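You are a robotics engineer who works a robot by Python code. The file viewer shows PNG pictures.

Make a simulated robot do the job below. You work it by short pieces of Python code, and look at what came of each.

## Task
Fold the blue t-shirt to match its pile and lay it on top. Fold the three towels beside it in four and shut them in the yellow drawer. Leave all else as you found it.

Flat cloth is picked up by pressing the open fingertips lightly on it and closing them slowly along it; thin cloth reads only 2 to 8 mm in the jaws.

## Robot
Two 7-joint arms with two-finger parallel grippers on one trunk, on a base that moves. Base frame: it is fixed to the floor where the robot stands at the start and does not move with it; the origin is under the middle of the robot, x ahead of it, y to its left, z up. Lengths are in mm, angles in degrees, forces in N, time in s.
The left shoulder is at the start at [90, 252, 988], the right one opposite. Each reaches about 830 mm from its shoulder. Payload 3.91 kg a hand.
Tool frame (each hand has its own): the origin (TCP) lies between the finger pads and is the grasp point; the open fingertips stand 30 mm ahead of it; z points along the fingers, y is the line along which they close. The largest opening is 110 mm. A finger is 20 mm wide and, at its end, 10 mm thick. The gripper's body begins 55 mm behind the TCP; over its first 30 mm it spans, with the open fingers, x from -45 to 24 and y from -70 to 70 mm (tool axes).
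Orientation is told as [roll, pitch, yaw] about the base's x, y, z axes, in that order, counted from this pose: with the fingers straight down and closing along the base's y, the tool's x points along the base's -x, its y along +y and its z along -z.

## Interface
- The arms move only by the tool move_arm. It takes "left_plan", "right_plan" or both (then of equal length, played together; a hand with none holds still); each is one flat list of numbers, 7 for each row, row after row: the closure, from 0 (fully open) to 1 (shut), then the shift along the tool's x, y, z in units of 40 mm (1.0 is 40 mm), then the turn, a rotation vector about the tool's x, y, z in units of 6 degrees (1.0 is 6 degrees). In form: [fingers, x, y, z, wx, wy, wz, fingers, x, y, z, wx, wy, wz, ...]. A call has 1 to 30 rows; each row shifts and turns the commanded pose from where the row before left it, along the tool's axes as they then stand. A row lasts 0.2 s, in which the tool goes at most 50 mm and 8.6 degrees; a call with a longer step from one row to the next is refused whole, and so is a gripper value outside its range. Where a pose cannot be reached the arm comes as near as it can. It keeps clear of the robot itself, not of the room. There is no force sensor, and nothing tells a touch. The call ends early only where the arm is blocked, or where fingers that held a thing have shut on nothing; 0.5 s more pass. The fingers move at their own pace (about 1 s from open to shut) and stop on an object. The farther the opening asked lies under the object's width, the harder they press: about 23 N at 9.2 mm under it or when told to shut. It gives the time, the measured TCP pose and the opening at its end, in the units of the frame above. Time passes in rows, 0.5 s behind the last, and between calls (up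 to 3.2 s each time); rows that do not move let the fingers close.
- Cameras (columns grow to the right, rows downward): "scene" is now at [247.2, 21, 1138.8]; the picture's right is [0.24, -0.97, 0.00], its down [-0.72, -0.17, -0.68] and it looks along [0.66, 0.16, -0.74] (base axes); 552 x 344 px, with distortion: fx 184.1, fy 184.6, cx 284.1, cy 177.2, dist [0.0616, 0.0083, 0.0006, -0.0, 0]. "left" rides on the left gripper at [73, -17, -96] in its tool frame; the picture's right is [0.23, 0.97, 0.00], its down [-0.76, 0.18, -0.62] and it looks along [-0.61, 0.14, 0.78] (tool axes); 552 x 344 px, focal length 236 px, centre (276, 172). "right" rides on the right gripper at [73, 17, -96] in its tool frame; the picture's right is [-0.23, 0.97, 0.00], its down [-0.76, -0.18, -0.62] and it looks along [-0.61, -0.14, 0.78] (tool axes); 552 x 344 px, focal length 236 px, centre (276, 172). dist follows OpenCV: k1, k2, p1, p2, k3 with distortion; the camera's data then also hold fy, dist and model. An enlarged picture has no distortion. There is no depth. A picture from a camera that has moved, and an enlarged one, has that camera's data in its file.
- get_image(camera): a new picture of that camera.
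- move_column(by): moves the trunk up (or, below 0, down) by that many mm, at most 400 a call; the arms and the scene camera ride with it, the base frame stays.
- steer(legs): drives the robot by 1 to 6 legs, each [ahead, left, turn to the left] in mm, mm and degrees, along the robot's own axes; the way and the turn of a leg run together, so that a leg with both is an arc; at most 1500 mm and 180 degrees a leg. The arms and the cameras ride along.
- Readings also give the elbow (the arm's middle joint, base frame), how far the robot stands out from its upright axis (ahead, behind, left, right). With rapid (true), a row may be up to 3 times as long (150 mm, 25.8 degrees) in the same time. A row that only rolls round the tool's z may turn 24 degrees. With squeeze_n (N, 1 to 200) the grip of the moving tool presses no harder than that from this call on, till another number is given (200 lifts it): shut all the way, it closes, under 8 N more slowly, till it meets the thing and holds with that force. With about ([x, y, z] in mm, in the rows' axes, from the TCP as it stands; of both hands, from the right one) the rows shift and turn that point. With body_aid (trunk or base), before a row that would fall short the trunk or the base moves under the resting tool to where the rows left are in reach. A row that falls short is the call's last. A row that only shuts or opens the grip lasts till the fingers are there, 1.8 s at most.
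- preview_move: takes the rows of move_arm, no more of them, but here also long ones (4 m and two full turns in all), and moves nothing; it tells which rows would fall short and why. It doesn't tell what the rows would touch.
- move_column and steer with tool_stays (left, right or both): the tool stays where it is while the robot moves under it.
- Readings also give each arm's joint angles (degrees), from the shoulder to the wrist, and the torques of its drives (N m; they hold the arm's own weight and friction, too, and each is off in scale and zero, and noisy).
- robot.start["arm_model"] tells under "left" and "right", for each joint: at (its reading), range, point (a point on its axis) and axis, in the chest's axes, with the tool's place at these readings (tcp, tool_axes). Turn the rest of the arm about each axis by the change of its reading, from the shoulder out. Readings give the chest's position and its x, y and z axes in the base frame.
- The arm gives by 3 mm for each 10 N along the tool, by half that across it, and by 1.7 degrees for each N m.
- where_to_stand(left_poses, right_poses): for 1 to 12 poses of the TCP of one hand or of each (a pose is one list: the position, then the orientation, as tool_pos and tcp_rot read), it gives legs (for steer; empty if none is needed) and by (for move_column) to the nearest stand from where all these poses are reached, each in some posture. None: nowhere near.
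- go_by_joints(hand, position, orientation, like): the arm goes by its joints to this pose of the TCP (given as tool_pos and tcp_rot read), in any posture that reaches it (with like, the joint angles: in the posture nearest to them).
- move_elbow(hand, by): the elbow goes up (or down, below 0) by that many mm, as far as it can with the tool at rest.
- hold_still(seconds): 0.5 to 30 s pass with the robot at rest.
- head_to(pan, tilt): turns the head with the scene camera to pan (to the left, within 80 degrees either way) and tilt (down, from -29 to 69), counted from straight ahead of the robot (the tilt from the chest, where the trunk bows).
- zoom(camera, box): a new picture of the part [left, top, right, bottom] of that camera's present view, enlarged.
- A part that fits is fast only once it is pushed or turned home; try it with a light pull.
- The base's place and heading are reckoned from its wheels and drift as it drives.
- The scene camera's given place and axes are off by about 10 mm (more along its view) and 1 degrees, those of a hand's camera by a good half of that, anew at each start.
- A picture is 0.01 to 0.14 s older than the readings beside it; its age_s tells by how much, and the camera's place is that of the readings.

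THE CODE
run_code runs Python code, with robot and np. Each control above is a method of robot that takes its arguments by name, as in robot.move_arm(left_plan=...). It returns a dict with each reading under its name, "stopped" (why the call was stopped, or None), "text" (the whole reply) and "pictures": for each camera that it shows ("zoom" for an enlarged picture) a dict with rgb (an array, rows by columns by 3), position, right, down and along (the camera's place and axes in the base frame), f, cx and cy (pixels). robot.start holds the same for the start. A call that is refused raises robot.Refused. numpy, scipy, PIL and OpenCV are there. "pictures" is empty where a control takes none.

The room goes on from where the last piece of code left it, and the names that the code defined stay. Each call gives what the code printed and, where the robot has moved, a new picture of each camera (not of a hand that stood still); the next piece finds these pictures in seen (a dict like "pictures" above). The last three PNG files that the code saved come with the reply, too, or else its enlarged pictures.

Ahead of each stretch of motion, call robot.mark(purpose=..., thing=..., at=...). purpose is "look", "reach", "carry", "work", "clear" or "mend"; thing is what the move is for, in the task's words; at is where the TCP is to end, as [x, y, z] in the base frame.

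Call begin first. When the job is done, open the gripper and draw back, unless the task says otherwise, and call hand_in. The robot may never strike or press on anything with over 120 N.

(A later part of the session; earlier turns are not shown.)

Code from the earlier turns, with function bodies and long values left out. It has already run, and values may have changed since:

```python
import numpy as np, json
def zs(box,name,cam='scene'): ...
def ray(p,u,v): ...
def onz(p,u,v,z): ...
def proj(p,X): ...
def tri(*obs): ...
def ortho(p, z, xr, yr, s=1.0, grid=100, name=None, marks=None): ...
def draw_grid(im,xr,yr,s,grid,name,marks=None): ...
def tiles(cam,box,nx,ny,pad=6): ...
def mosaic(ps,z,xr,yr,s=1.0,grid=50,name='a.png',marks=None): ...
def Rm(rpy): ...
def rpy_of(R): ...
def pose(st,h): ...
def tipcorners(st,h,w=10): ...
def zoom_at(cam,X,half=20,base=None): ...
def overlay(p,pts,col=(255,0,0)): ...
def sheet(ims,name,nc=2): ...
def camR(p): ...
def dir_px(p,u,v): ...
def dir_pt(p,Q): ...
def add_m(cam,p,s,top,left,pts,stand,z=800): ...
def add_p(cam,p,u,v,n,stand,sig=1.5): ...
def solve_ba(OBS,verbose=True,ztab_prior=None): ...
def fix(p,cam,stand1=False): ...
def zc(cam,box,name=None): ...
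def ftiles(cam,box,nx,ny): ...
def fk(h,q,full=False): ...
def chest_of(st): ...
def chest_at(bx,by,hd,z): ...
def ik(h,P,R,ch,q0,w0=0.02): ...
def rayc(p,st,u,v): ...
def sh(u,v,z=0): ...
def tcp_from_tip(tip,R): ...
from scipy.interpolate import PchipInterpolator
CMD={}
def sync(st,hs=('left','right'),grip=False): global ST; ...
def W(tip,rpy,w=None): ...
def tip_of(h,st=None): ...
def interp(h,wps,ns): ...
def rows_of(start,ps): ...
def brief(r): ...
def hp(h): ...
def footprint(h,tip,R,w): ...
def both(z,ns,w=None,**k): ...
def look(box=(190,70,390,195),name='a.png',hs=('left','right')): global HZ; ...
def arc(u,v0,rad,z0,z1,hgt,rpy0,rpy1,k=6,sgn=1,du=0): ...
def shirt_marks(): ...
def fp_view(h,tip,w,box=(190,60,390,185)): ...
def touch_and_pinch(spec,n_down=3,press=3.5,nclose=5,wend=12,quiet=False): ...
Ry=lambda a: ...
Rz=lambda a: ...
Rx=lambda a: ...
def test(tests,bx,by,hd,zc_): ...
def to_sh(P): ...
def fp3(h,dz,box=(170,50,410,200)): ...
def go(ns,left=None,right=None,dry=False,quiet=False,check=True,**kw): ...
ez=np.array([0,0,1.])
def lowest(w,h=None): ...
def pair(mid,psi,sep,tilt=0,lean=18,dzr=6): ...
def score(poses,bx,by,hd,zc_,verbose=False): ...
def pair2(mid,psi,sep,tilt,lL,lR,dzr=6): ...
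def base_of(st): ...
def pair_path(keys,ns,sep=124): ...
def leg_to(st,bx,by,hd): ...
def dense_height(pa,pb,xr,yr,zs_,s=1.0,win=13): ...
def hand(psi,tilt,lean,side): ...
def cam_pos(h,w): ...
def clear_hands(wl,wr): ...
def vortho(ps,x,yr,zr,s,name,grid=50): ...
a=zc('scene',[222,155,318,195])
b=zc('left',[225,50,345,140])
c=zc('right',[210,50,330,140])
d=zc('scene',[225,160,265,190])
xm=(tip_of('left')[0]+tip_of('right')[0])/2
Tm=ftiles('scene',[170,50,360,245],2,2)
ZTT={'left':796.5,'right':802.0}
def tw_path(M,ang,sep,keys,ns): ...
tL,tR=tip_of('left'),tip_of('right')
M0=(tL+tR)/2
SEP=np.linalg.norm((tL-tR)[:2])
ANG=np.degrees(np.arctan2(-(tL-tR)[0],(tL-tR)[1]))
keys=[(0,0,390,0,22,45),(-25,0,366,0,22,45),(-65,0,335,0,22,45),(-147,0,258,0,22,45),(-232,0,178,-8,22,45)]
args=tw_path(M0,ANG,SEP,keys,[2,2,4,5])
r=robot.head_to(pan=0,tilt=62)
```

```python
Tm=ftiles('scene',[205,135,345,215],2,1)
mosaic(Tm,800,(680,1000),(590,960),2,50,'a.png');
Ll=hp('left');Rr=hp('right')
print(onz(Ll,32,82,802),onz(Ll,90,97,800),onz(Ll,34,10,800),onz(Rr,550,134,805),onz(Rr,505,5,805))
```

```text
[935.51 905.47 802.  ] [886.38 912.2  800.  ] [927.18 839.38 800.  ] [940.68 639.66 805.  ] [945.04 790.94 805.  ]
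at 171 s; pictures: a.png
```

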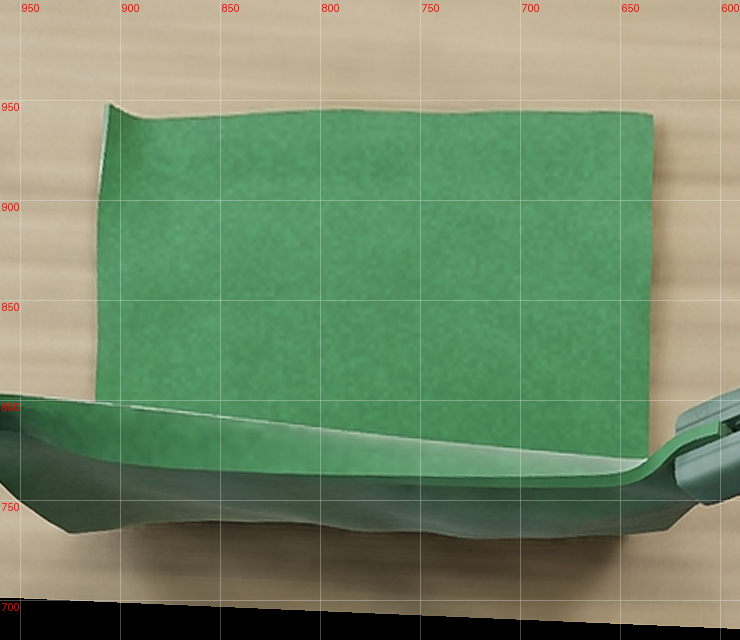

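```python
def tw2(sep,keys,ns):
    "keys: (x,y,ang,h,tilt,leanL,leanR)"
    t=np.concatenate([[0],np.cumsum(ns)]);F=PchipInterpolator(t,np.array(keys,float))(np.arange(1,t[-1]+1));L=[];R=[]
    for x,y,ang,h,tl,lL,lR in F:
        l=Rz(ang)@[0,1,0];c=np.array([x,y,0])
        L.append(W(c+l*sep/2+ez*(h+ZTT['left']),hand(180+ang,tl,lL,-1)));R.append(W(c-l*sep/2+ez*(h+ZTT['right']),hand(180+ang,tl,lR,1)))
    return dict(ns=[1]*len(F),left=L,right=R)
m=(tip_of('left')+tip_of('right'))/2
keys=[(m[0],m[1],ANG,178,-8,22,45),(790,778,-1,166,-15,22,45),(860,776,0.5,120,-22,22,44),(905,775,1.5,60,-27,22,42),(926,774.5,2,18,-30,22,40)]
args=tw2(241,keys,[4,3,3,3])
print(lowest((*args['left'][-1][:2],1)),lowest((*args['right'][-1][:2],1)))
r=go(**args)
Tm=ftiles('scene',[205,115,345,225],2,1)
mosaic(Tm,804,(680,1000),(590,960),2,50,'a.png');look((150,20,430,195),'b.png')
```

```text
('body', array([1011.,  972.,  833.]), 'finger', array([928., 904., 806.])) ('body', array([1012.,  568.,  816.]), 'finger', array([936., 647., 809.]))
t=174.3 stopped=None
 left: tip [922.4 895.  812.9] err [ 0.6  0.  -1.6] rot [32.0, 18.8, 103.7] w 4.0 elb [747.1, 1106.0, 1052.0] q [ 88  24 -74  52 -76  93 -54] tq [21.84, 2.92, 3.85, 1.54, 0.19, 0.4, 0.08]
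 right: tip [929.1 652.2 818.6] err [-1.1 -1.9 -1.4] rot [-37.3, 33.6, -110.9] w 4.0 elb [726.1, 456.2, 1040.0] q [ 86  11 -64  33 -75  95 -68] tq [18.33, 1.07, 3.59, 2.01, -0.11, 0.11, 0.11] 
 chest [419.9, 760.5, 1184.0]
b.png cell 552 344
at 174 s; pictures: scene, right, left, a.png, b.png
```

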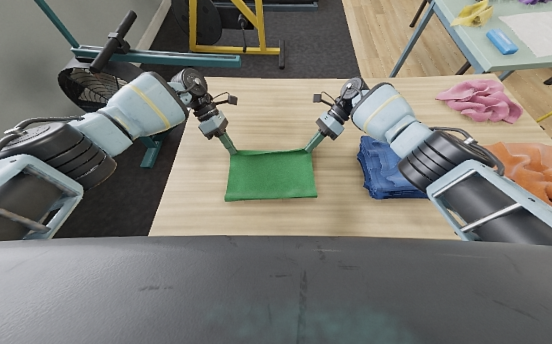

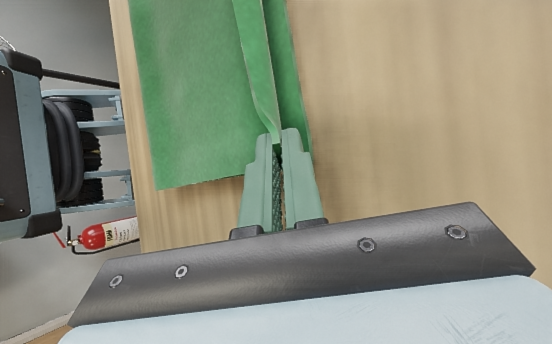

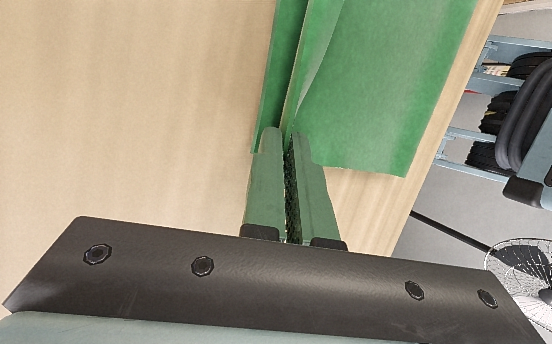

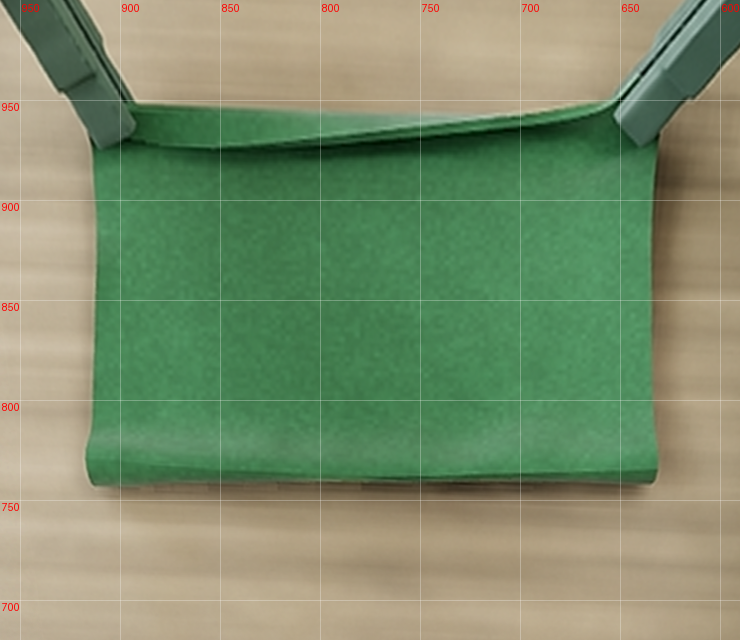

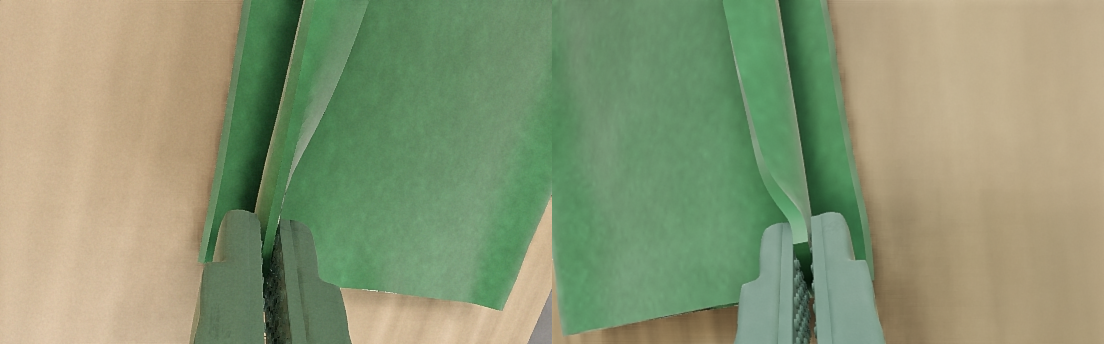

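```python
robot.mark(purpose='clear',thing='green towel',at=[965,895,880])
A=lambda x,h,tl,lL,lR,w,sep=241,y=774.5,ang=2:(W(np.array([x,y,0])+Rz(ang)@[0,sep/2,0]+ez*(h+ZTT['left']),hand(180+ang,tl,lL,-1),w),W(np.array([x,y,0])-Rz(ang)@[0,sep/2,0]+ez*(h+ZTT['right']),hand(180+ang,tl,lR,1),w))
ks=[A(936,22,-18,22,36,26),A(968,18,0,20,30,30),A(975,70,0,18,22,36)]
r=go([3,4,3],left=[k[0] for k in ks],right=[k[1] for k in ks])
Tm=ftiles('scene',[205,115,345,225],2,1)
mosaic(Tm,804,(680,1000),(590,960),2,50,'a.png');look((100,0,480,235),'b.png')
```

```text
t=176.7 stopped=None
 left: tip [971.6 895.  864.6] err [ 0.9  0.1 -1.9] rot [0.2, 17.9, 92.2] w 36.0 elb [736.2, 1164.0, 1087.1] q [ 94  35 -77  80 -93  76 -43] tq [20.37, 0.58, 5.39, 1.55, 0.23, -0.14, 0.05]
 right: tip [977.9 651.5 869.1] err [-1.3 -2.5 -2.9] rot [-0.3, 21.8, -87.9] w 36.0 elb [724.0, 400.0, 1072.1] q [ 92  21 -71  66 -94  80 -55] tq [18.92, -0.69, 6.74, 2.34, 0.04, -0.36, 0.15] 
 chest [420.2, 760.1, 1183.1]
b.png cell 552 344
at 177 s; pictures: scene, right, left, a.png, b.png
```

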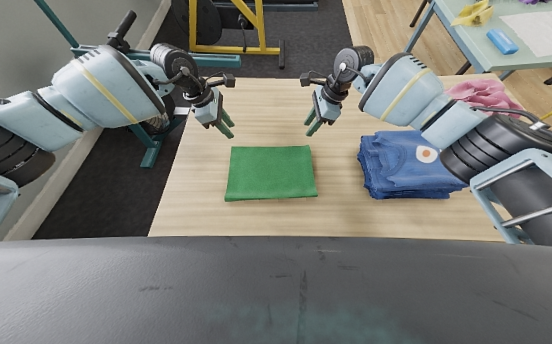

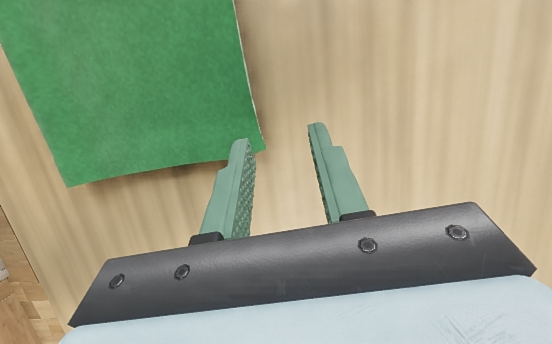

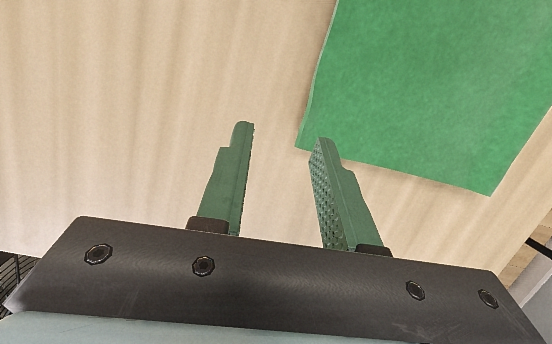

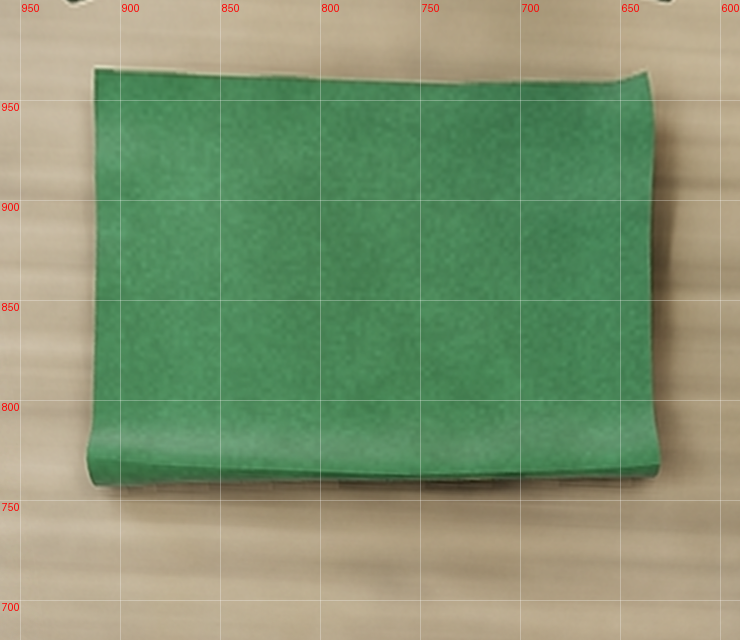

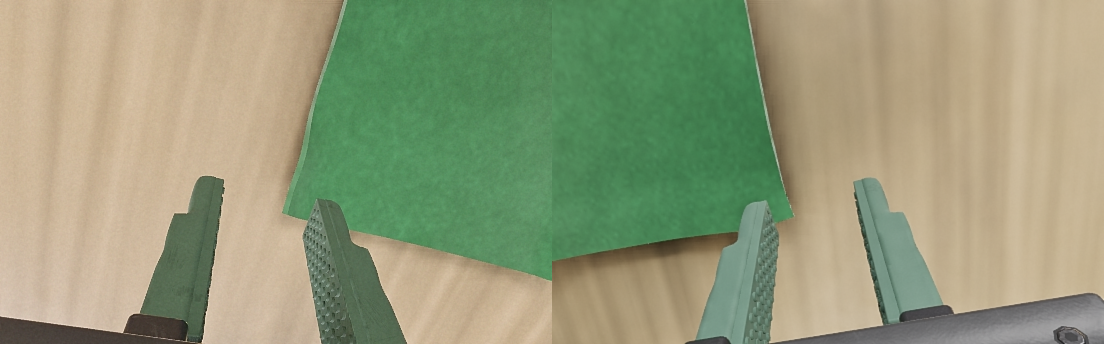

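```python
def side_R(tilt,h,lean=20,ang=0,sgn=1):
    "closing along y; tilt>0: wrist toward sgn*y; both hands lean toward the robot; 'far' hand has its camera on the far side"
    base=Rm([0,lean,180*sgn]) if h=='far' else Rm([0,-lean,0])
    return Rz(ang)@Rx(-tilt*sgn)@base
print(side_R(12,'far')[:,2],side_R(12,'near')[:,2])
robot.mark(purpose='reach',thing='green towel: left edge',at=[922,898,830])
args=dict(ns=[6,7],left=[W([950,915,875],Rm([0,18,135]),36),W([922,898,835],side_R(12,'far'),36)],right=[W([830,740,885],Rm([0,0,-48]),36),W([793,898,842],side_R(12,'near'),36)])
P=go(**args,dry=True)
test([('left',[922,663,820],side_R(-30,'far')),('right',[793,663,825],side_R(-30,'near')),('left',[922,620,820],side_R(-5,'far')),('left',[922,886,803],side_R(20,'far')),('right',[793,886,809],side_R(20,'near'))],386.7,765,-2.8,1183)
```

```text
[ 0.34 -0.2  -0.92] [ 0.34 -0.2  -0.92]
left max step 11.7 7.2
right max step 35.8 7.8
right hand would fall short: row 13 (row 13: the arm would meet the robot's body; short by 13.0 mm and 4.0 degrees; no clear posture reaches the last pose from here; it does with the base 71.0 mm ahead and 71.0 to the left; it does with the tool turned by [10.0, 11.0, 1.0] degrees about the base axes; with body_aid the robot looks for a place from which the rows are in reach)
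-- 386.7 765 -2.8 1183
left [922 663 820] err 7.8 2.9 q [  89.  -21.  -90.   47. -140.  100.   66.] elb [ 720.  854. 1059.] wrist in chest [ 473. -183.   -5.]
right [793 663 825] err 0.0 0.0 q [  81.   49.  -90.  127. -137.   52.  -92.] elb [ 622.  270. 1051.] wrist in chest [ 352. -189.  -49.]
left [922 620 820] err 0.0 0.0 q [  81.  -16.  -71.   57. -151.   92.   67.] elb [ 716.  882. 1022.] wrist in chest [ 461. -140.   19.]
left [922 886 803] err 0.0 0.0 q [  43.   18.  -23.  105. -148.   88.   37.] elb [ 596. 1099.  887.] wrist in chest [456. 214. -14.]
right [793 886 809] err 2.0 0.7 q [  80.  -21.  -90.   71. -144.  109.  -98.] elb [ 687.  645. 1015.] wrist in chest [335. 208. -57.]
at 177 s; pictures: scene
```

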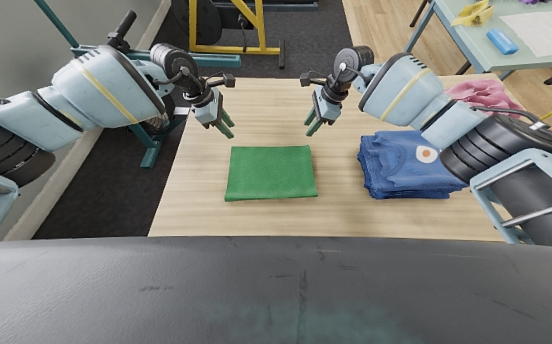

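```python
for bx,by,zt,ln,lf in[(386.7,765,1100,4,8),(386.7,765,1060,0,4),(350,765,1080,4,8)]:
    test([('left',[925,663,820],side_R(-20,'far',lf)),('right',[790,663,825],side_R(-30,'near',ln)),('left',[925,620,820],side_R(0,'far',lf)),('left',[925,886,803],side_R(18,'far',lf)),('right',[790,886,809],side_R(18,'near',ln)),('right',[790,898,809],side_R(12,'near',ln))],bx,by,-2.8,zt)
```

```text
-- 386.7 765 -2.8 1100
left [925 663 820] err 0.0 0.0 q [ 103.  -19.  -75.   51. -131.  110.   64.] elb [ 758.  865. 1011.] wrist in chest [ 440. -152.  160.]
right [790 663 825] err 0.0 0.0 q [  98.   49.  -80.  127. -100.   63. -107.] elb [ 659.  267. 1007.] wrist in chest [ 342. -193.   94.]
left [925 620 820] err 0.0 0.0 q [  97.  -14.  -65.   61. -132.  101.   67.] elb [762. 893. 982.] wrist in chest [ 433. -120.  171.]
left [925 886 803] err 0.0 0.0 q [  86.   40.  -61.  105. -110.   83.   60.] elb [ 714. 1198.  956.] wrist in chest [432. 213. 139.]
right [790 886 809] err 1.9 0.7 q [ 106.  -21.  -90.   72. -107.  108.  -92.] elb [ 744.  643. 1022.] wrist in chest [324. 208.  87.]
right [790 898 809] err 0.0 0.0 q [ 110.  -20.  -93.   73. -102.  100.  -90.] elb [ 750.  636. 1040.] wrist in chest [321. 197.  92.]
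-- 386.7 765 -2.8 1060
left [925 663 820] err 0.0 0.0 q [ 113.  -19.  -77.   50. -119.  113.   66.] elb [ 774.  864. 1003.] wrist in chest [ 413. -151.  224.]
right [790 663 825] err 0.0 0.0 q [ 103.   48.  -74.  127.  -91.   70. -108.] elb [674. 270. 975.] wrist in chest [ 319. -192.  151.]
left [925 620 820] err 0.0 0.0 q [ 107.  -14.  -66.   60. -122.  104.   69.] elb [781. 893. 973.] wrist in chest [ 404. -119.  234.]
left [925 886 803] err 0.0 0.0 q [102.  43. -69. 105. -98.  82.  62.] elb [ 738. 1206.  964.] wrist in chest [405. 214. 202.]
right [790 886 809] err 2.3 0.8 q [117. -21. -90.  72. -96. 107. -90.] elb [ 759.  642. 1020.] wrist in chest [301. 208. 143.]
right [790 898 809] err 0.0 0.0 q [116. -20. -88.  73. -97. 104. -90.] elb [ 761.  636. 1017.] wrist in chest [298. 198. 148.]
-- 350 765 -2.8 1080
left [925 663 820] err 1.3 0.5 q [ 115.  -21.  -90.   39. -111.  101.   61.] elb [ 728.  851. 1041.] wrist in chest [ 453. -150.  207.]
right [790 663 825] err 0.0 0.0 q [ 101.   46.  -76.  121.  -96.   66. -111.] elb [639. 277. 990.] wrist in chest [ 356. -191.  138.]
left [925 620 820] err 0.0 0.0 q [ 107.  -15.  -70.   51. -123.   95.   64.] elb [ 738.  884. 1004.] wrist in chest [ 445. -118.  217.]
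left [925 886 803] err 0.0 0.0 q [  94.   38.  -63.   98. -106.   83.   57.] elb [ 699. 1187.  957.] wrist in chest [445. 215. 185.]
right [790 886 809] err 4.0 1.4 q [ 112.  -21.  -90.   67. -104.  106.  -97.] elb [ 716.  642. 1025.] wrist in chest [338. 209. 130.]
right [790 898 809] err 0.0 0.0 q [ 114.  -21.  -91.   67. -102.  101.  -96.] elb [ 718.  640. 1033.] wrist in chest [336. 199. 135.]
at 177 s; pictures: none, as the robot has not moved
```

```python
def second_fold_plan(xf,xn,ye,yt,sgn,ln,lf,t0=12,t1=16,te=(-10,-25),w=36):
    "edge at ye is folded to yt; sgn=+1: left edge goes right. returns dict of waypoint lists for far and near hand"
    far,near=('left','right') if sgn>0 else ('right','left')
    out={}
    for h,role,x,l,tend in((far,'far',xf,lf,te[0]),(near,'near',xn,ln,te[1])):
        z=ZTT[h];R=lambda t,role=role,l=l:side_R(t,role,l,0,sgn)
        y0=ye-sgn*(w/2-4);y1=ye-sgn*26;y2=yt+sgn*27;c=(y1+y2)/2;rad=abs(y1-y2)/2
        pre=[W([x,y0,z+38],R(t0),w)]
        pin=[W([x,y0,z+3],R(t0),w),W([x,y1,z+2],R(t1),0)]
        arc_=[W([x,c+sgn*rad*np.cos(a),z+6+(20-6)*a/np.pi+0.78*rad*np.sin(a)],R(t1+(tend-t1)*a/np.pi)) for a in np.linspace(0,np.pi,7)[1:]]
        rel=[W([x,y2-sgn*10,z+26],R(tend*.6),28),W([x,y2-sgn*42,z+24],R(0),32),W([x,y2-sgn*46,z+75],R(0),36)]
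        out[h]=dict(pre=pre,pin=pin,arc=arc_,rel=rel)
    return out
def preview_chain(Wd):
    rows={}
    for h in Wd:
        ps=[];c=CMD[h][2]
        for w in Wd[h]:
            c=c if w[2] is None else w[2];ps.append((w[0],w[1],c))
        rows[h+'_plan']=rows_of(CMD[h],ps).ravel().tolist()
    return robot.preview_move(**rows)['text']
for ln,lf,te in[(0,4,(-10,-25)),(0,8,(0,-25)),(6,10,(0,-25))]:
    F=second_fold_plan(922,792,912,636,1,ln,lf,te=te)
    via=dict(left=[W([950,915,875],Rm([0,12,135]),36)],right=[W([830,740,885],Rm([0,10,-48]),36)])
    print(ln,lf,te,preview_chain({h:via[h]+F[h]['pre']+F[h]['pin']+F[h]['arc']+F[h]['rel'] for h in F}),'\n')
```

```text
0 4 (-10, -25) right hand would fall short: row 2, 3, 4 (row 2: the arm would meet the robot's body; short by 15.0 mm and 4.0 degrees; another posture of the arm reaches the last pose; with body_aid the robot looks for a place from which the rows are in reach) 

0 8 (0, -25) right hand would fall short: row 2, 3, 4 (row 2: the arm would meet the robot's body; short by 15.0 mm and 4.0 degrees; another posture of the arm reaches the last pose; with body_aid the robot looks for a place from which the rows are in reach) 

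6 10 (0, -25) right hand would fall short: row 2, 3, 4 (row 2: the arm would meet the robot's body; short by 13.0 mm and 4.0 degrees; another posture of the arm reaches the last pose; with body_aid the robot looks for a place from which the rows are in reach)
at 177 s; pictures: scene
```

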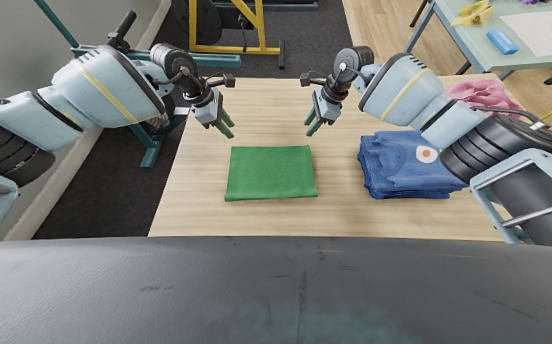

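```python
r=robot.steer(legs=[[0,0,5]]);sync(r);print(r['robot x, y, heading'])
for ln,lf,te in[(6,10,(-8,-25)),(6,12,(0,-25))]:
    F=second_fold_plan(922,792,912,636,1,ln,lf,te=te)
    via=dict(left=[W([940,925,875],Rm([0,12,137]),36)],right=[W([850,770,885],Rm([0,8,-44]),36)])
    print(ln,lf,te,preview_chain({h:via[h]+F[h]['pre']+F[h]['pin']+F[h]['arc']+F[h]['rel'] for h in F}),'\n')
```

```text
[383.3, 763.5, 2.1]
6 10 (-8, -25) left hand would fall short: row 12, 13 (row 12: the arm would meet the robot's body; short by 20.0 mm and 3.0 degrees; no clear posture reaches the last pose from here; it does with the base 100.0 mm ahead and 0.0 to the left; it does with the tool turned by [0.0, -30.0, 0.0] degrees about the base axes; with body_aid the robot looks for a place from which the rows are in reach) 

6 12 (0, -25) left hand would fall short: row 12, 13 (row 12: the arm would meet the robot's body; short by 6.0 mm and 0.0 degrees; no clear posture reaches the last pose from here; it does with the base 100.0 mm ahead and 0.0 to the left; it does with the tool turned by [0.0, -30.0, 0.0] degrees about the base axes; with body_aid the robot looks for a place from which the rows are in reach)
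at 178 s; pictures: scene, right, left
```

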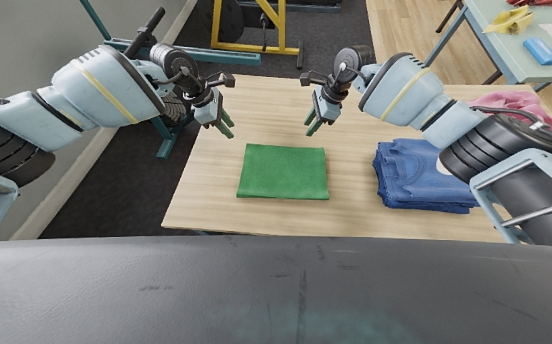

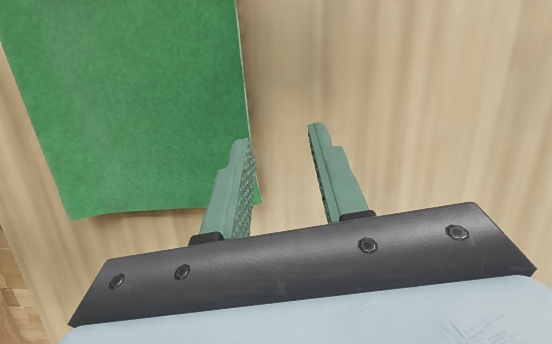

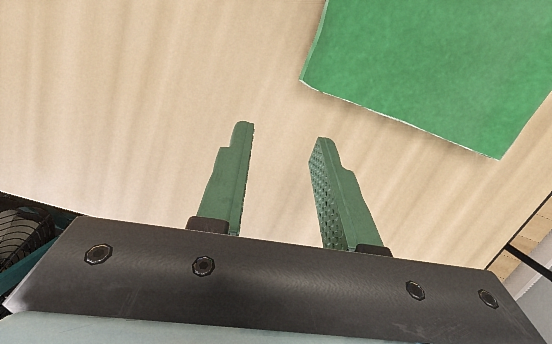

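```python
F=second_fold_plan(922,792,912,636,1,6,10,te=(-8,-25))
r=go([6,7],**{h:via[h]+F[h]['pre'] for h in F})
sheet([fp3('left',30,(170,30,410,180)),fp3('right',30,(170,30,410,180))],'a.png')
Tm=ftiles('scene',[225,125,345,215],2,1)
mosaic(Tm,806,(720,1000),(590,960),2,50,'b.png');
```

```text
t=181.0 stopped=None
 left: tip [921.9 897.5 835.2] err [-0.1 -0.5  0.7] rot [12.2, 9.8, -177.7] w 36.0 elb [692.0, 1183.9, 1055.0] q [  87   33  -76   95 -113   75   58] tq [18.71, 0.87, 4.96, 2.26, 0.06, -0.25, 0.04]
 right: tip [792.5 898.1 840.2] err [0.5 0.1 0.2] rot [-12.3, -5.6, 1.5] w 36.0 elb [746.0, 640.1, 1098.2] q [  99  -15  -97   72 -107   95  -90] tq [14.28, -2.84, 7.18, 1.01, -0.33, 0.02, 0.21] 
 chest [420.2, 763.4, 1183.3]
a.png cell 552 344
at 181 s; pictures: scene, right, left, a.png, b.png
```

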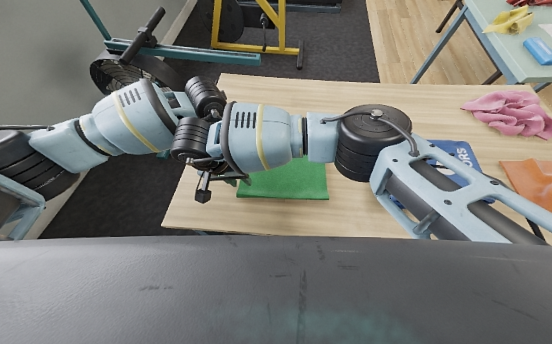

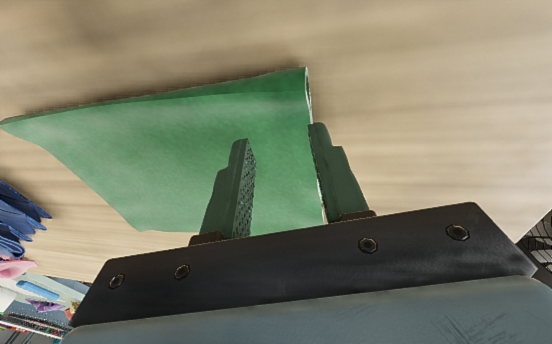

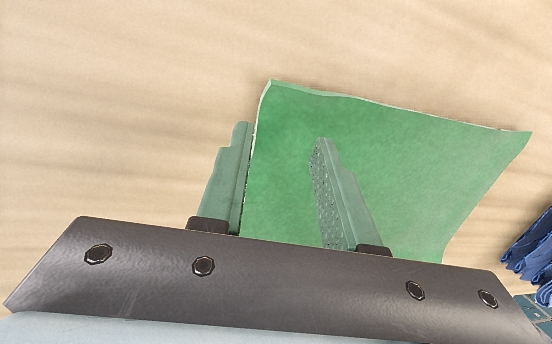

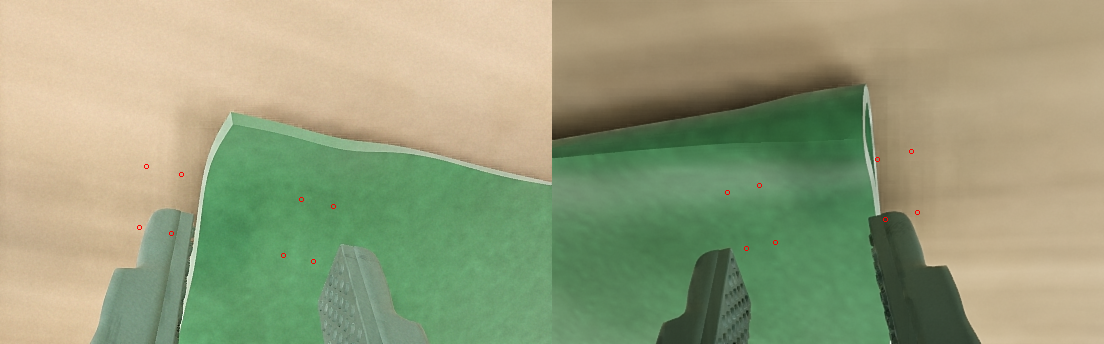

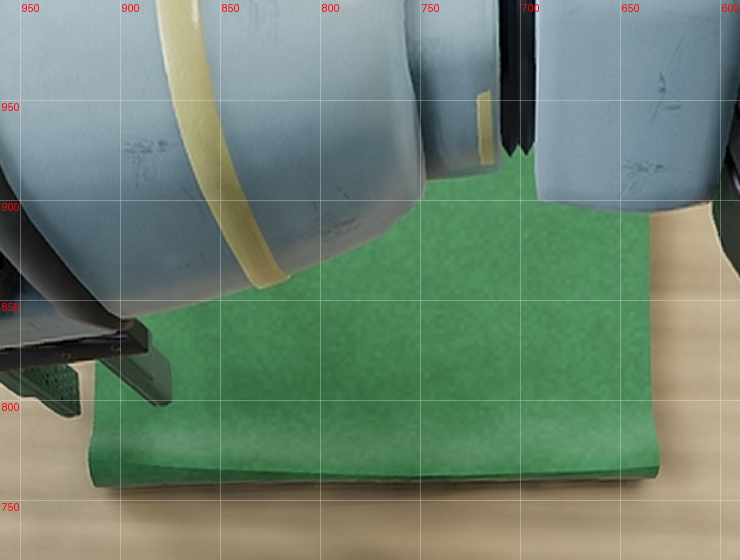

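```python
RF=lambda t:side_R(t,'far',10);RN=lambda t:side_R(t,'near',6)
r=go([3,1],left=[W([922,898,807],RF(12),36),W([922,898,799],RF(12))],right=[W([792,900,812],RN(12),36),W([792,900,804],RN(12))])
e={h:(tip_of(h,r)-tip_of(h))[2] for h in('left','right')};print(e)
assert min(e.values())>2
zl,zr=[tip_of(h,r)[2]-5 for h in('left','right')]
r=go([5,1,1],left=[W([922,889,zl-.5],RF(18),16),W([922,885,zl-1],RF(18),0),None],right=[W([792,891,zr-.5],RN(17),16),W([792,887,zr-1],RN(17),0),None])
look((170,30,410,180))
```

```text
t=182.2 stopped=None
 left: tip [922.  897.7 802.9] err [-0.  -0.3  3.9] rot [12.0, 9.9, -177.8] w 36.0 elb [688.1, 1179.0, 1041.0] q [  84   32  -78   92 -116   72   57] tq [15.17, 0.1, 3.21, 2.13, 0.09, -0.14, 0.1]
 right: tip [792.5 900.5 809.4] err [0.5 0.5 5.4] rot [-11.7, -5.8, 1.4] w 35.0 elb [739.9, 644.2, 1082.1] q [  96  -16  -99   69 -109   92  -91] tq [9.22, -3.11, 3.74, 1.52, 0.21, -0.67, 0.08] 
 chest [418.6, 762.5, 1183.7]
{'left': np.float64(3.8925302848363117), 'right': np.float64(5.373703482018868)}
t=184.0 stopped=None
 left: tip [922.1 885.7 802.6] err [0.1 0.7 5.7] rot [18.5, 9.9, -176.6] w 6.0 elb [679.9, 1184.2, 1031.9] q [  82   34  -75   92 -113   67   55] tq [12.39, 1.07, 2.63, 1.79, 0.05, -0.09, 0.0]
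 right: tip [791.7 889.  808.4] err [-0.3  2.   5. ] rot [-16.9, -6.0, 1.9] w 7.0 elb [735.9, 652.0, 1084.0] q [  96  -18 -101   67 -108   95  -91] tq [10.32, -2.42, 3.54, -0.45, 0.23, 0.24, 0.07] 
 chest [418.6, 763.3, 1183.5]
a.png cell 552 344
at 184 s; pictures: scene, right, left, a.png
```

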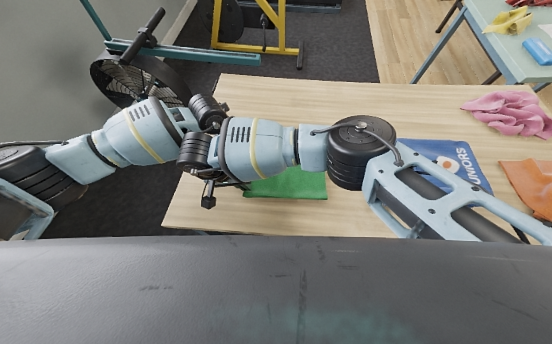

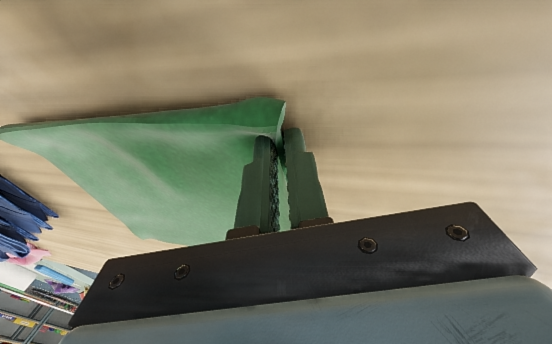

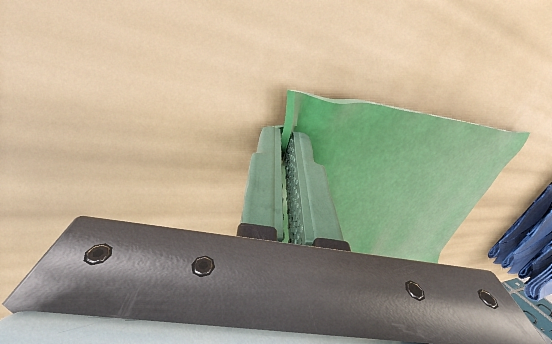

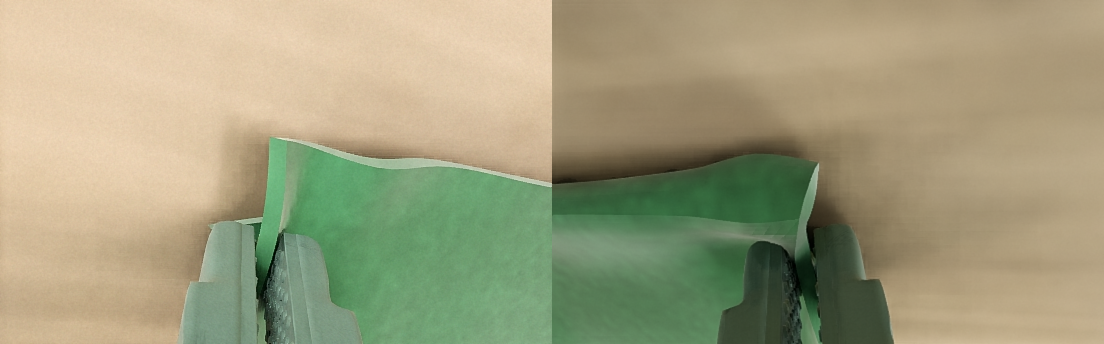

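```python
robot.mark(purpose='work',thing='green towel: second fold',at=[922,663,846])
r=go([4],**{h:[F[h]['arc'][0]] for h in F})
look((190,50,390,200))
zc('scene',[225,150,295,205],'b.png');
```

```text
t=185.4 stopped=None
 left: tip [921.7 871.  849.6] err [-0.3 -0.1  1.3] rot [12.2, 9.6, -177.8] w 3.2 elb [703.1, 1165.8, 1056.1] q [  88   30  -76   94 -113   78   61] tq [19.53, 0.55, 5.5, 2.0, -0.2, -0.35, 0.0]
 right: tip [792.3 870.6 853.8] err [ 0.3 -0.5 -0. ] rot [-9.4, -6.2, 1.2] w 3.5 elb [762.0, 599.0, 1104.0] q [ 101   -8  -96   83 -107   94  -86] tq [13.97, -3.52, 7.39, 1.47, 0.08, 0.13, -0.02] 
 chest [420.2, 763.4, 1183.2]
a.png cell 552 344
at 185 s; pictures: scene, right, left, a.png, b.png
```

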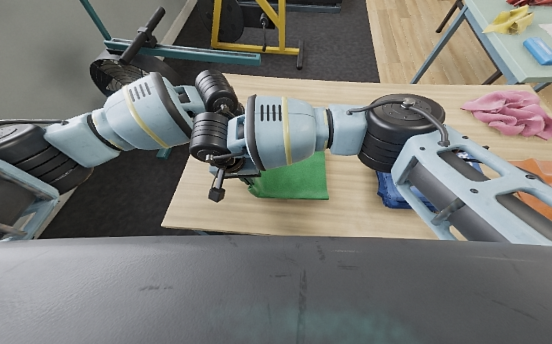

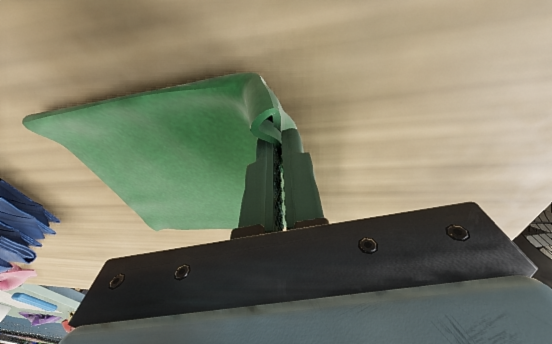

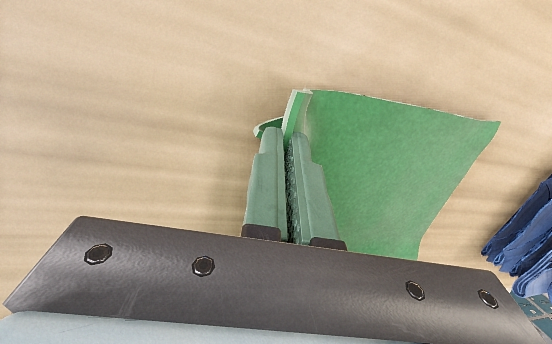

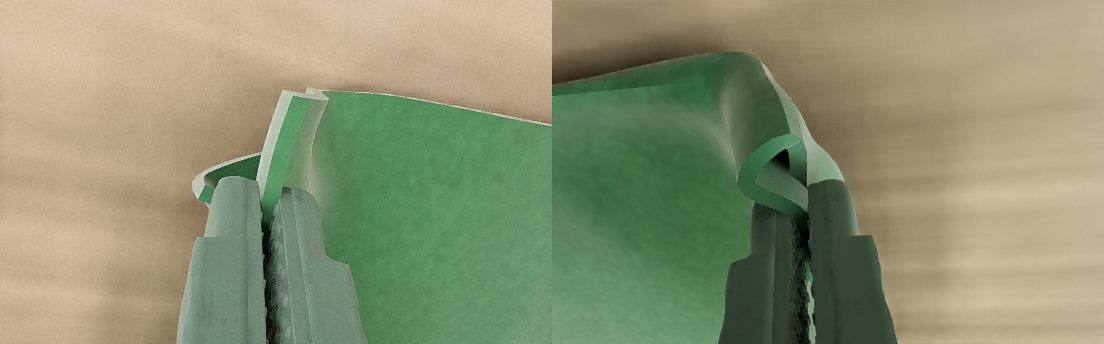

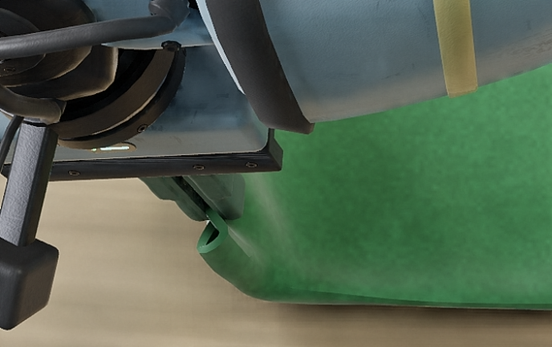

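```python
a=zc('left',[235,80,330,150]);b=zc('left',[215,100,300,235]);c=zc('right',[240,85,330,160]);d=zc('scene',[235,160,290,200])
sheet([a['rgb'],b['rgb'],c['rgb'],d['rgb']],'a.png')
Ll=hp('left')
for z in(797,805,815): print(z,onz(Ll,253,130,z),onz(Ll,259,137,z),onz(Ll,500,121,z+2))
```

```text
a.png cell 552 347
797 [907.04 878.54 797.  ] [901.69 872.61 797.  ] [950.53 623.34 799.  ]
805 [910.14 880.4  805.  ] [905.04 874.74 805.  ] [951.64 637.11 807.  ]
815 [914.01 882.72 815.  ] [909.22 877.4  815.  ] [953.03 654.32 817.  ]
at 185 s; pictures: a.png
```

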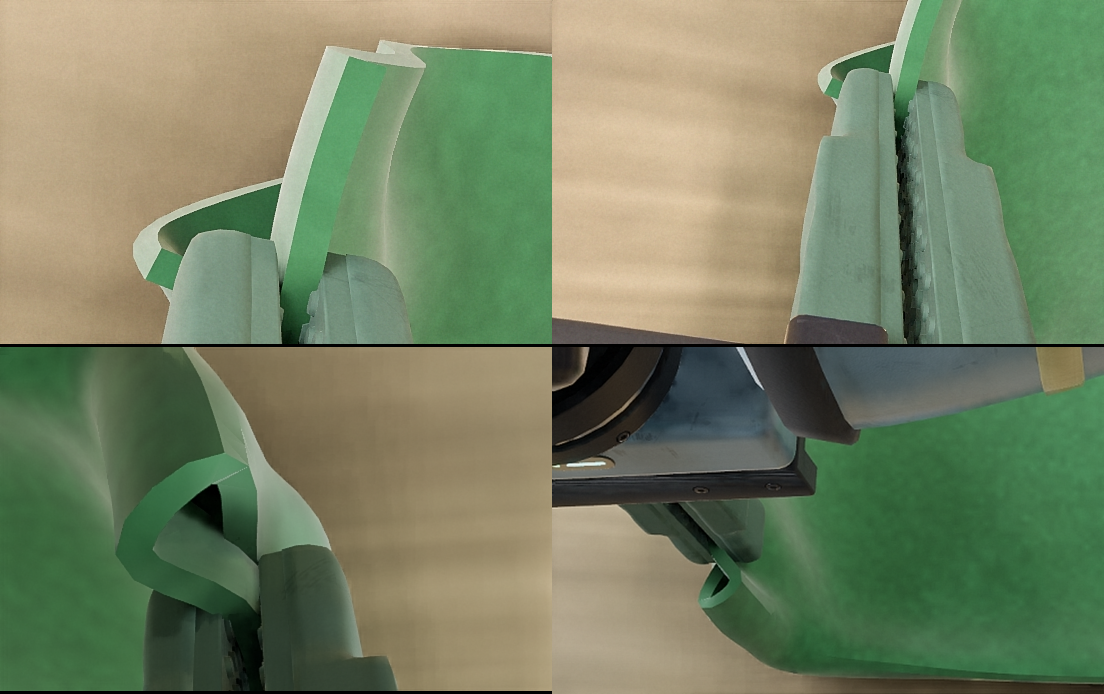

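```python
robot.mark(purpose='mend',thing='green towel: far corner',at=[905,886,832])
RF=lambda t:side_R(t,'far',7);RN=lambda t:side_R(t,'near',13)
r=go([4,3,1],left=[W([914,885,836],RF(10),34),W([905,887,807],RF(10),46),W([905,887,799],RF(10))],right=[W([792,872,850],RN(8)),W([792,874,842],RN(8)),None])
look((190,50,390,200))
```

```text
t=187.6 stopped=None
 left: tip [904.8 887.  802.6] err [-0.2  0.   3.6] rot [9.9, 6.9, -178.6] w 45.8 elb [692.1, 1169.9, 1039.0] q [  84   31  -78   93 -115   76   59] tq [15.82, 0.72, 3.3, 1.4, -0.09, -0.02, 0.08]
 right: tip [791.6 873.5 841.4] err [-0.4 -0.5 -0.6] rot [-8.0, -12.9, 1.6] w 3.5 elb [761.9, 598.0, 1101.1] q [ 100   -8  -99   87 -114   92  -81] tq [14.23, -3.06, 7.55, 0.94, -0.34, 0.04, 0.24] 
 chest [419.6, 763.2, 1183.3]
a.png cell 552 344
at 188 s; pictures: scene, right, left, a.png
```

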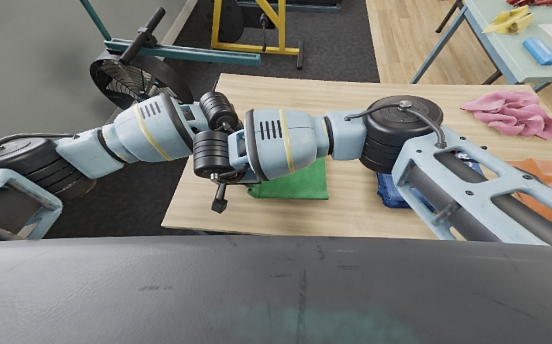

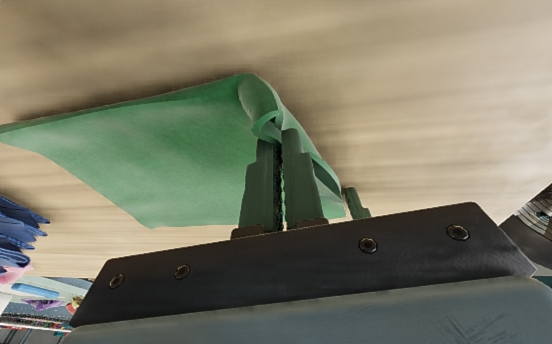

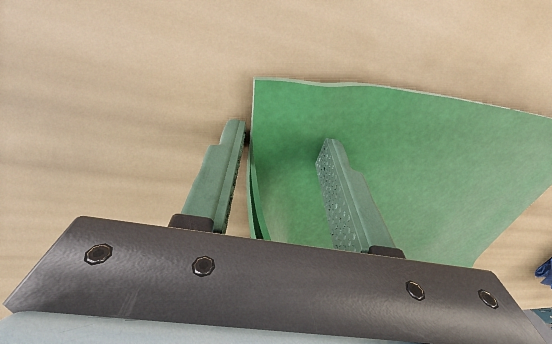

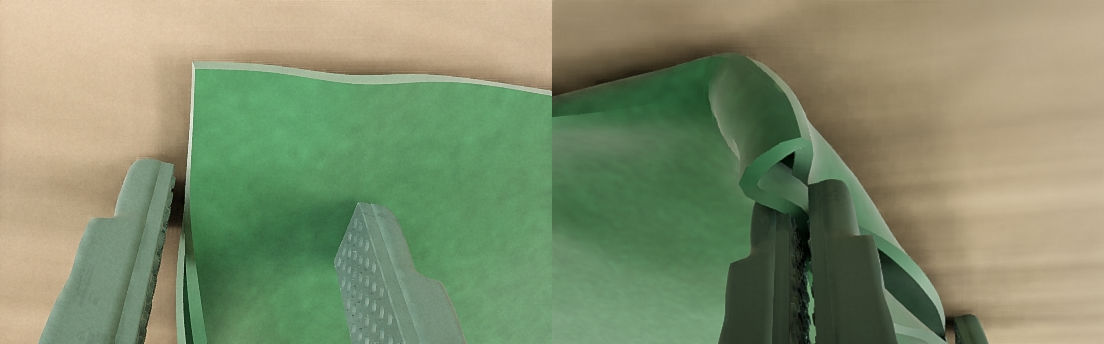

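```python
r=go([5,1,1],left=[W([905,874,798],RF(10),18),W([905,869,798],RF(10),0),None])
look((190,50,390,200))
```

```text
t=189.2 stopped=None
 left: tip [905.3 869.9 801.5] err [0.3 0.9 3.5] rot [10.2, 7.2, -178.4] w 7.0 elb [697.9, 1158.2, 1036.1] q [  84   28  -78   92 -116   76   60] tq [14.65, -0.92, 3.36, 2.75, 0.16, -0.17, 0.07]
 right: tip [791.6 873.9 841.5] err [-0.4 -0.1 -0.5] rot [-8.0, -12.9, 1.6] w 3.5 elb [762.0, 598.9, 1101.0] q [ 100   -8  -99   87 -114   92  -81] tq [14.6, -2.14, 7.73, 0.45, -0.34, 0.09, 0.17] 
 chest [419.8, 763.5, 1183.2]
a.png cell 552 344
at 189 s; pictures: scene, left, a.png
```

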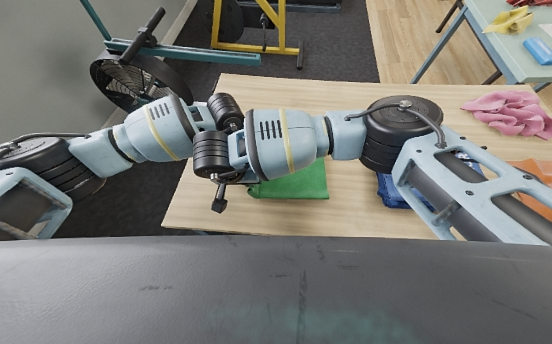

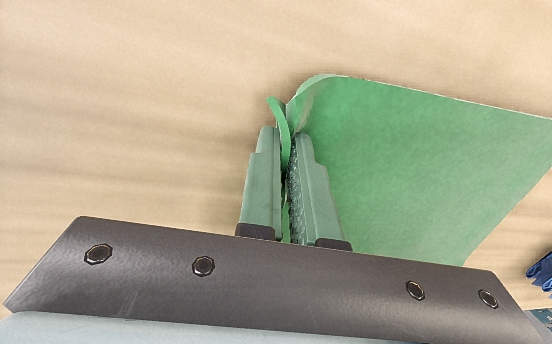

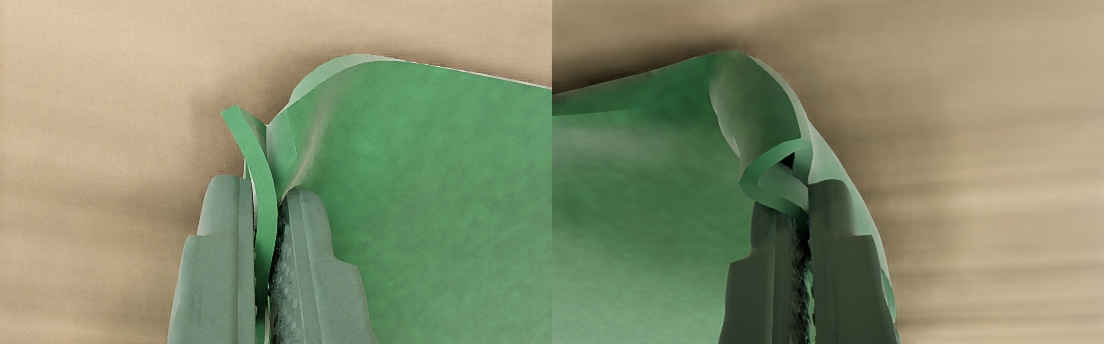

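```python
robot.mark(purpose='work',thing='green towel: second fold',at=[905,679,846])
r=go([4],left=[W([905,850,850],RF(8))],right=[W([792,862,862],RN(6))])
look((190,50,390,200))
```

```text
t=190.4 stopped=None
 left: tip [904.8 849.6 850.5] err [-0.2 -0.4  0.5] rot [8.1, 6.9, -179.0] w 5.2 elb [716.9, 1143.0, 1060.0] q [  90   26  -78   94 -113   83   64] tq [19.73, -0.33, 5.31, 2.0, 0.0, -0.13, 0.05]
 right: tip [792.  861.6 861.5] err [-0.  -0.4 -0.5] rot [-6.2, -13.0, 1.2] w 3.5 elb [768.9, 579.2, 1111.0] q [ 102   -4  -97   93 -113   93  -80] tq [15.34, -1.79, 7.84, 1.33, -0.29, 0.09, 0.16] 
 chest [420.3, 762.8, 1182.4]
a.png cell 552 344
at 191 s; pictures: scene, right, left, a.png
```

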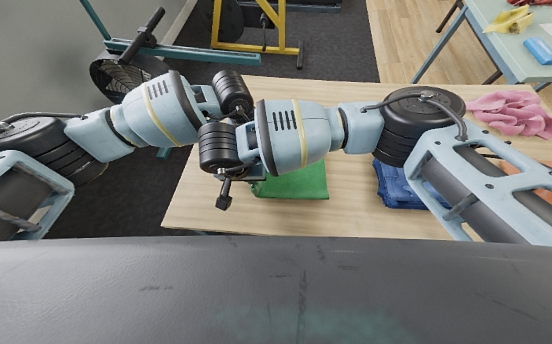

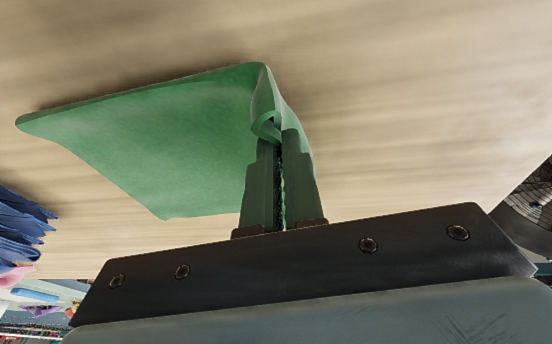

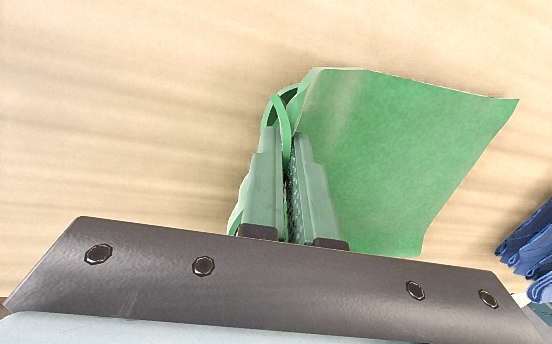

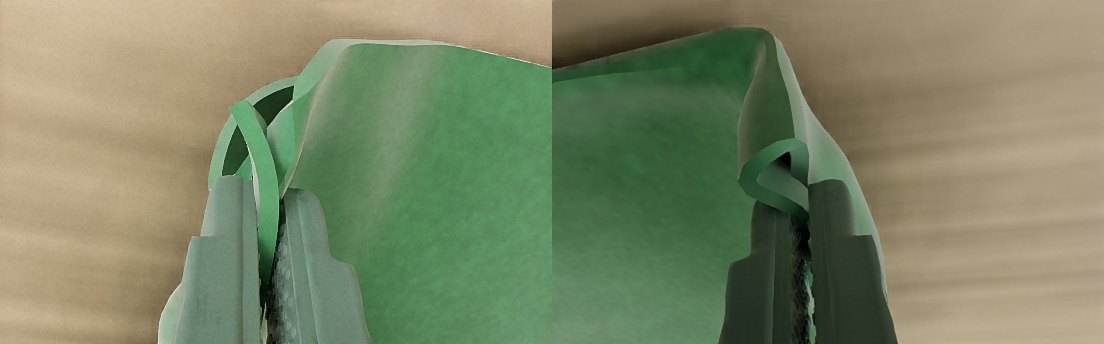

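```python
a=zc('left',[235,60,335,150]);b=zc('left',[205,120,310,240]);c=zc('right',[270,100,340,230]);d=zc('scene',[240,165,290,200])
sheet([a['rgb'],b['rgb'],c['rgb'],d['rgb']],'a.png')
print(a['position'],c['position'])
```

```text
a.png cell 552 347
[964.08 888.44 971.84] [689.38 888.16 965.63]
at 191 s; pictures: a.png
```

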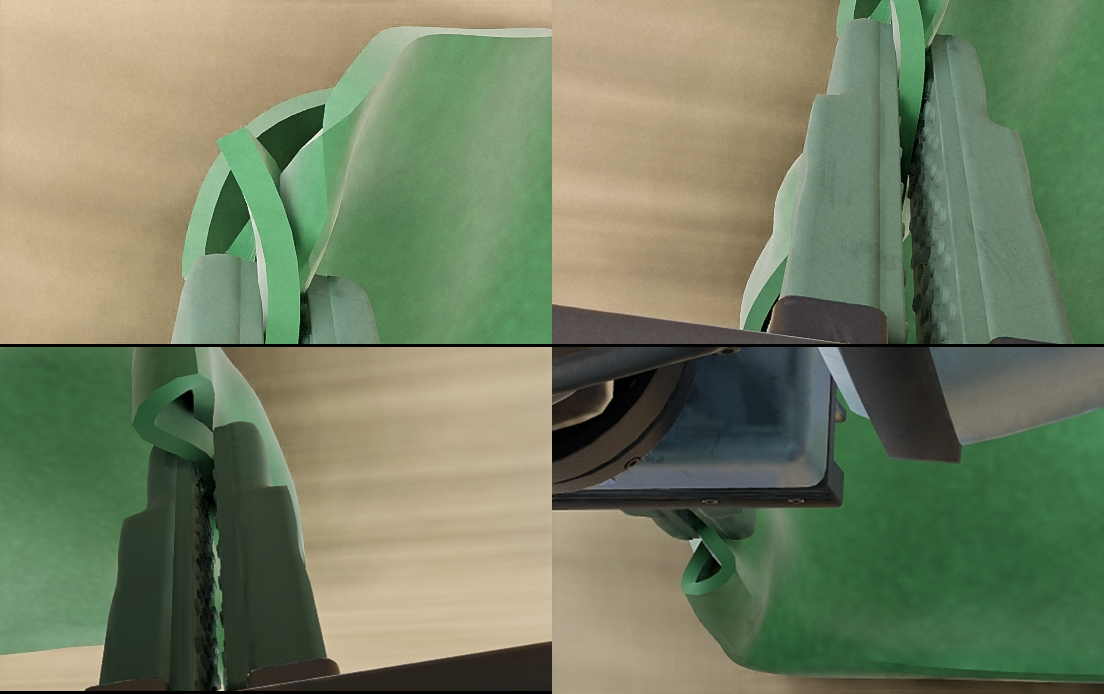

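```python
r=go([3,3,3,3],left=[W([905,800,872],RF(2)),W([905,745,868],RF(-4)),W([905,700,845],RF(-9)),W([905,680,820],RF(-12))],
 right=[W([792,800,890],RN(-3)),W([792,735,885],RN(-12)),W([792,684,856],RN(-20)),W([792,663,826],RN(-25))])
look((150,20,430,195))
zc('scene',[245,130,345,210],'b.png');
```

```text
t=193.4 stopped=None
 left: tip [904.9 680.  820.7] err [-0.1  0.   0.7] rot [-12.2, 7.0, 178.5] w 5.2 elb [728.9, 901.0, 1078.1] q [  95  -17  -90   50 -119   92   66] tq [19.73, -3.73, 3.53, 1.37, -0.1, 0.13, 0.01]
 right: tip [792.  662.5 825.5] err [ 0.  -0.5 -0.5] rot [25.6, -12.0, -5.4] w 3.5 elb [665.0, 277.9, 1075.1] q [  88   52  -93  128 -127   56  -93] tq [10.29, 1.67, 5.99, 2.69, -0.26, -0.25, 0.09] 
 chest [420.4, 763.3, 1182.0]
a.png cell 552 344
at 193 s; pictures: scene, right, left, a.png, b.png
```

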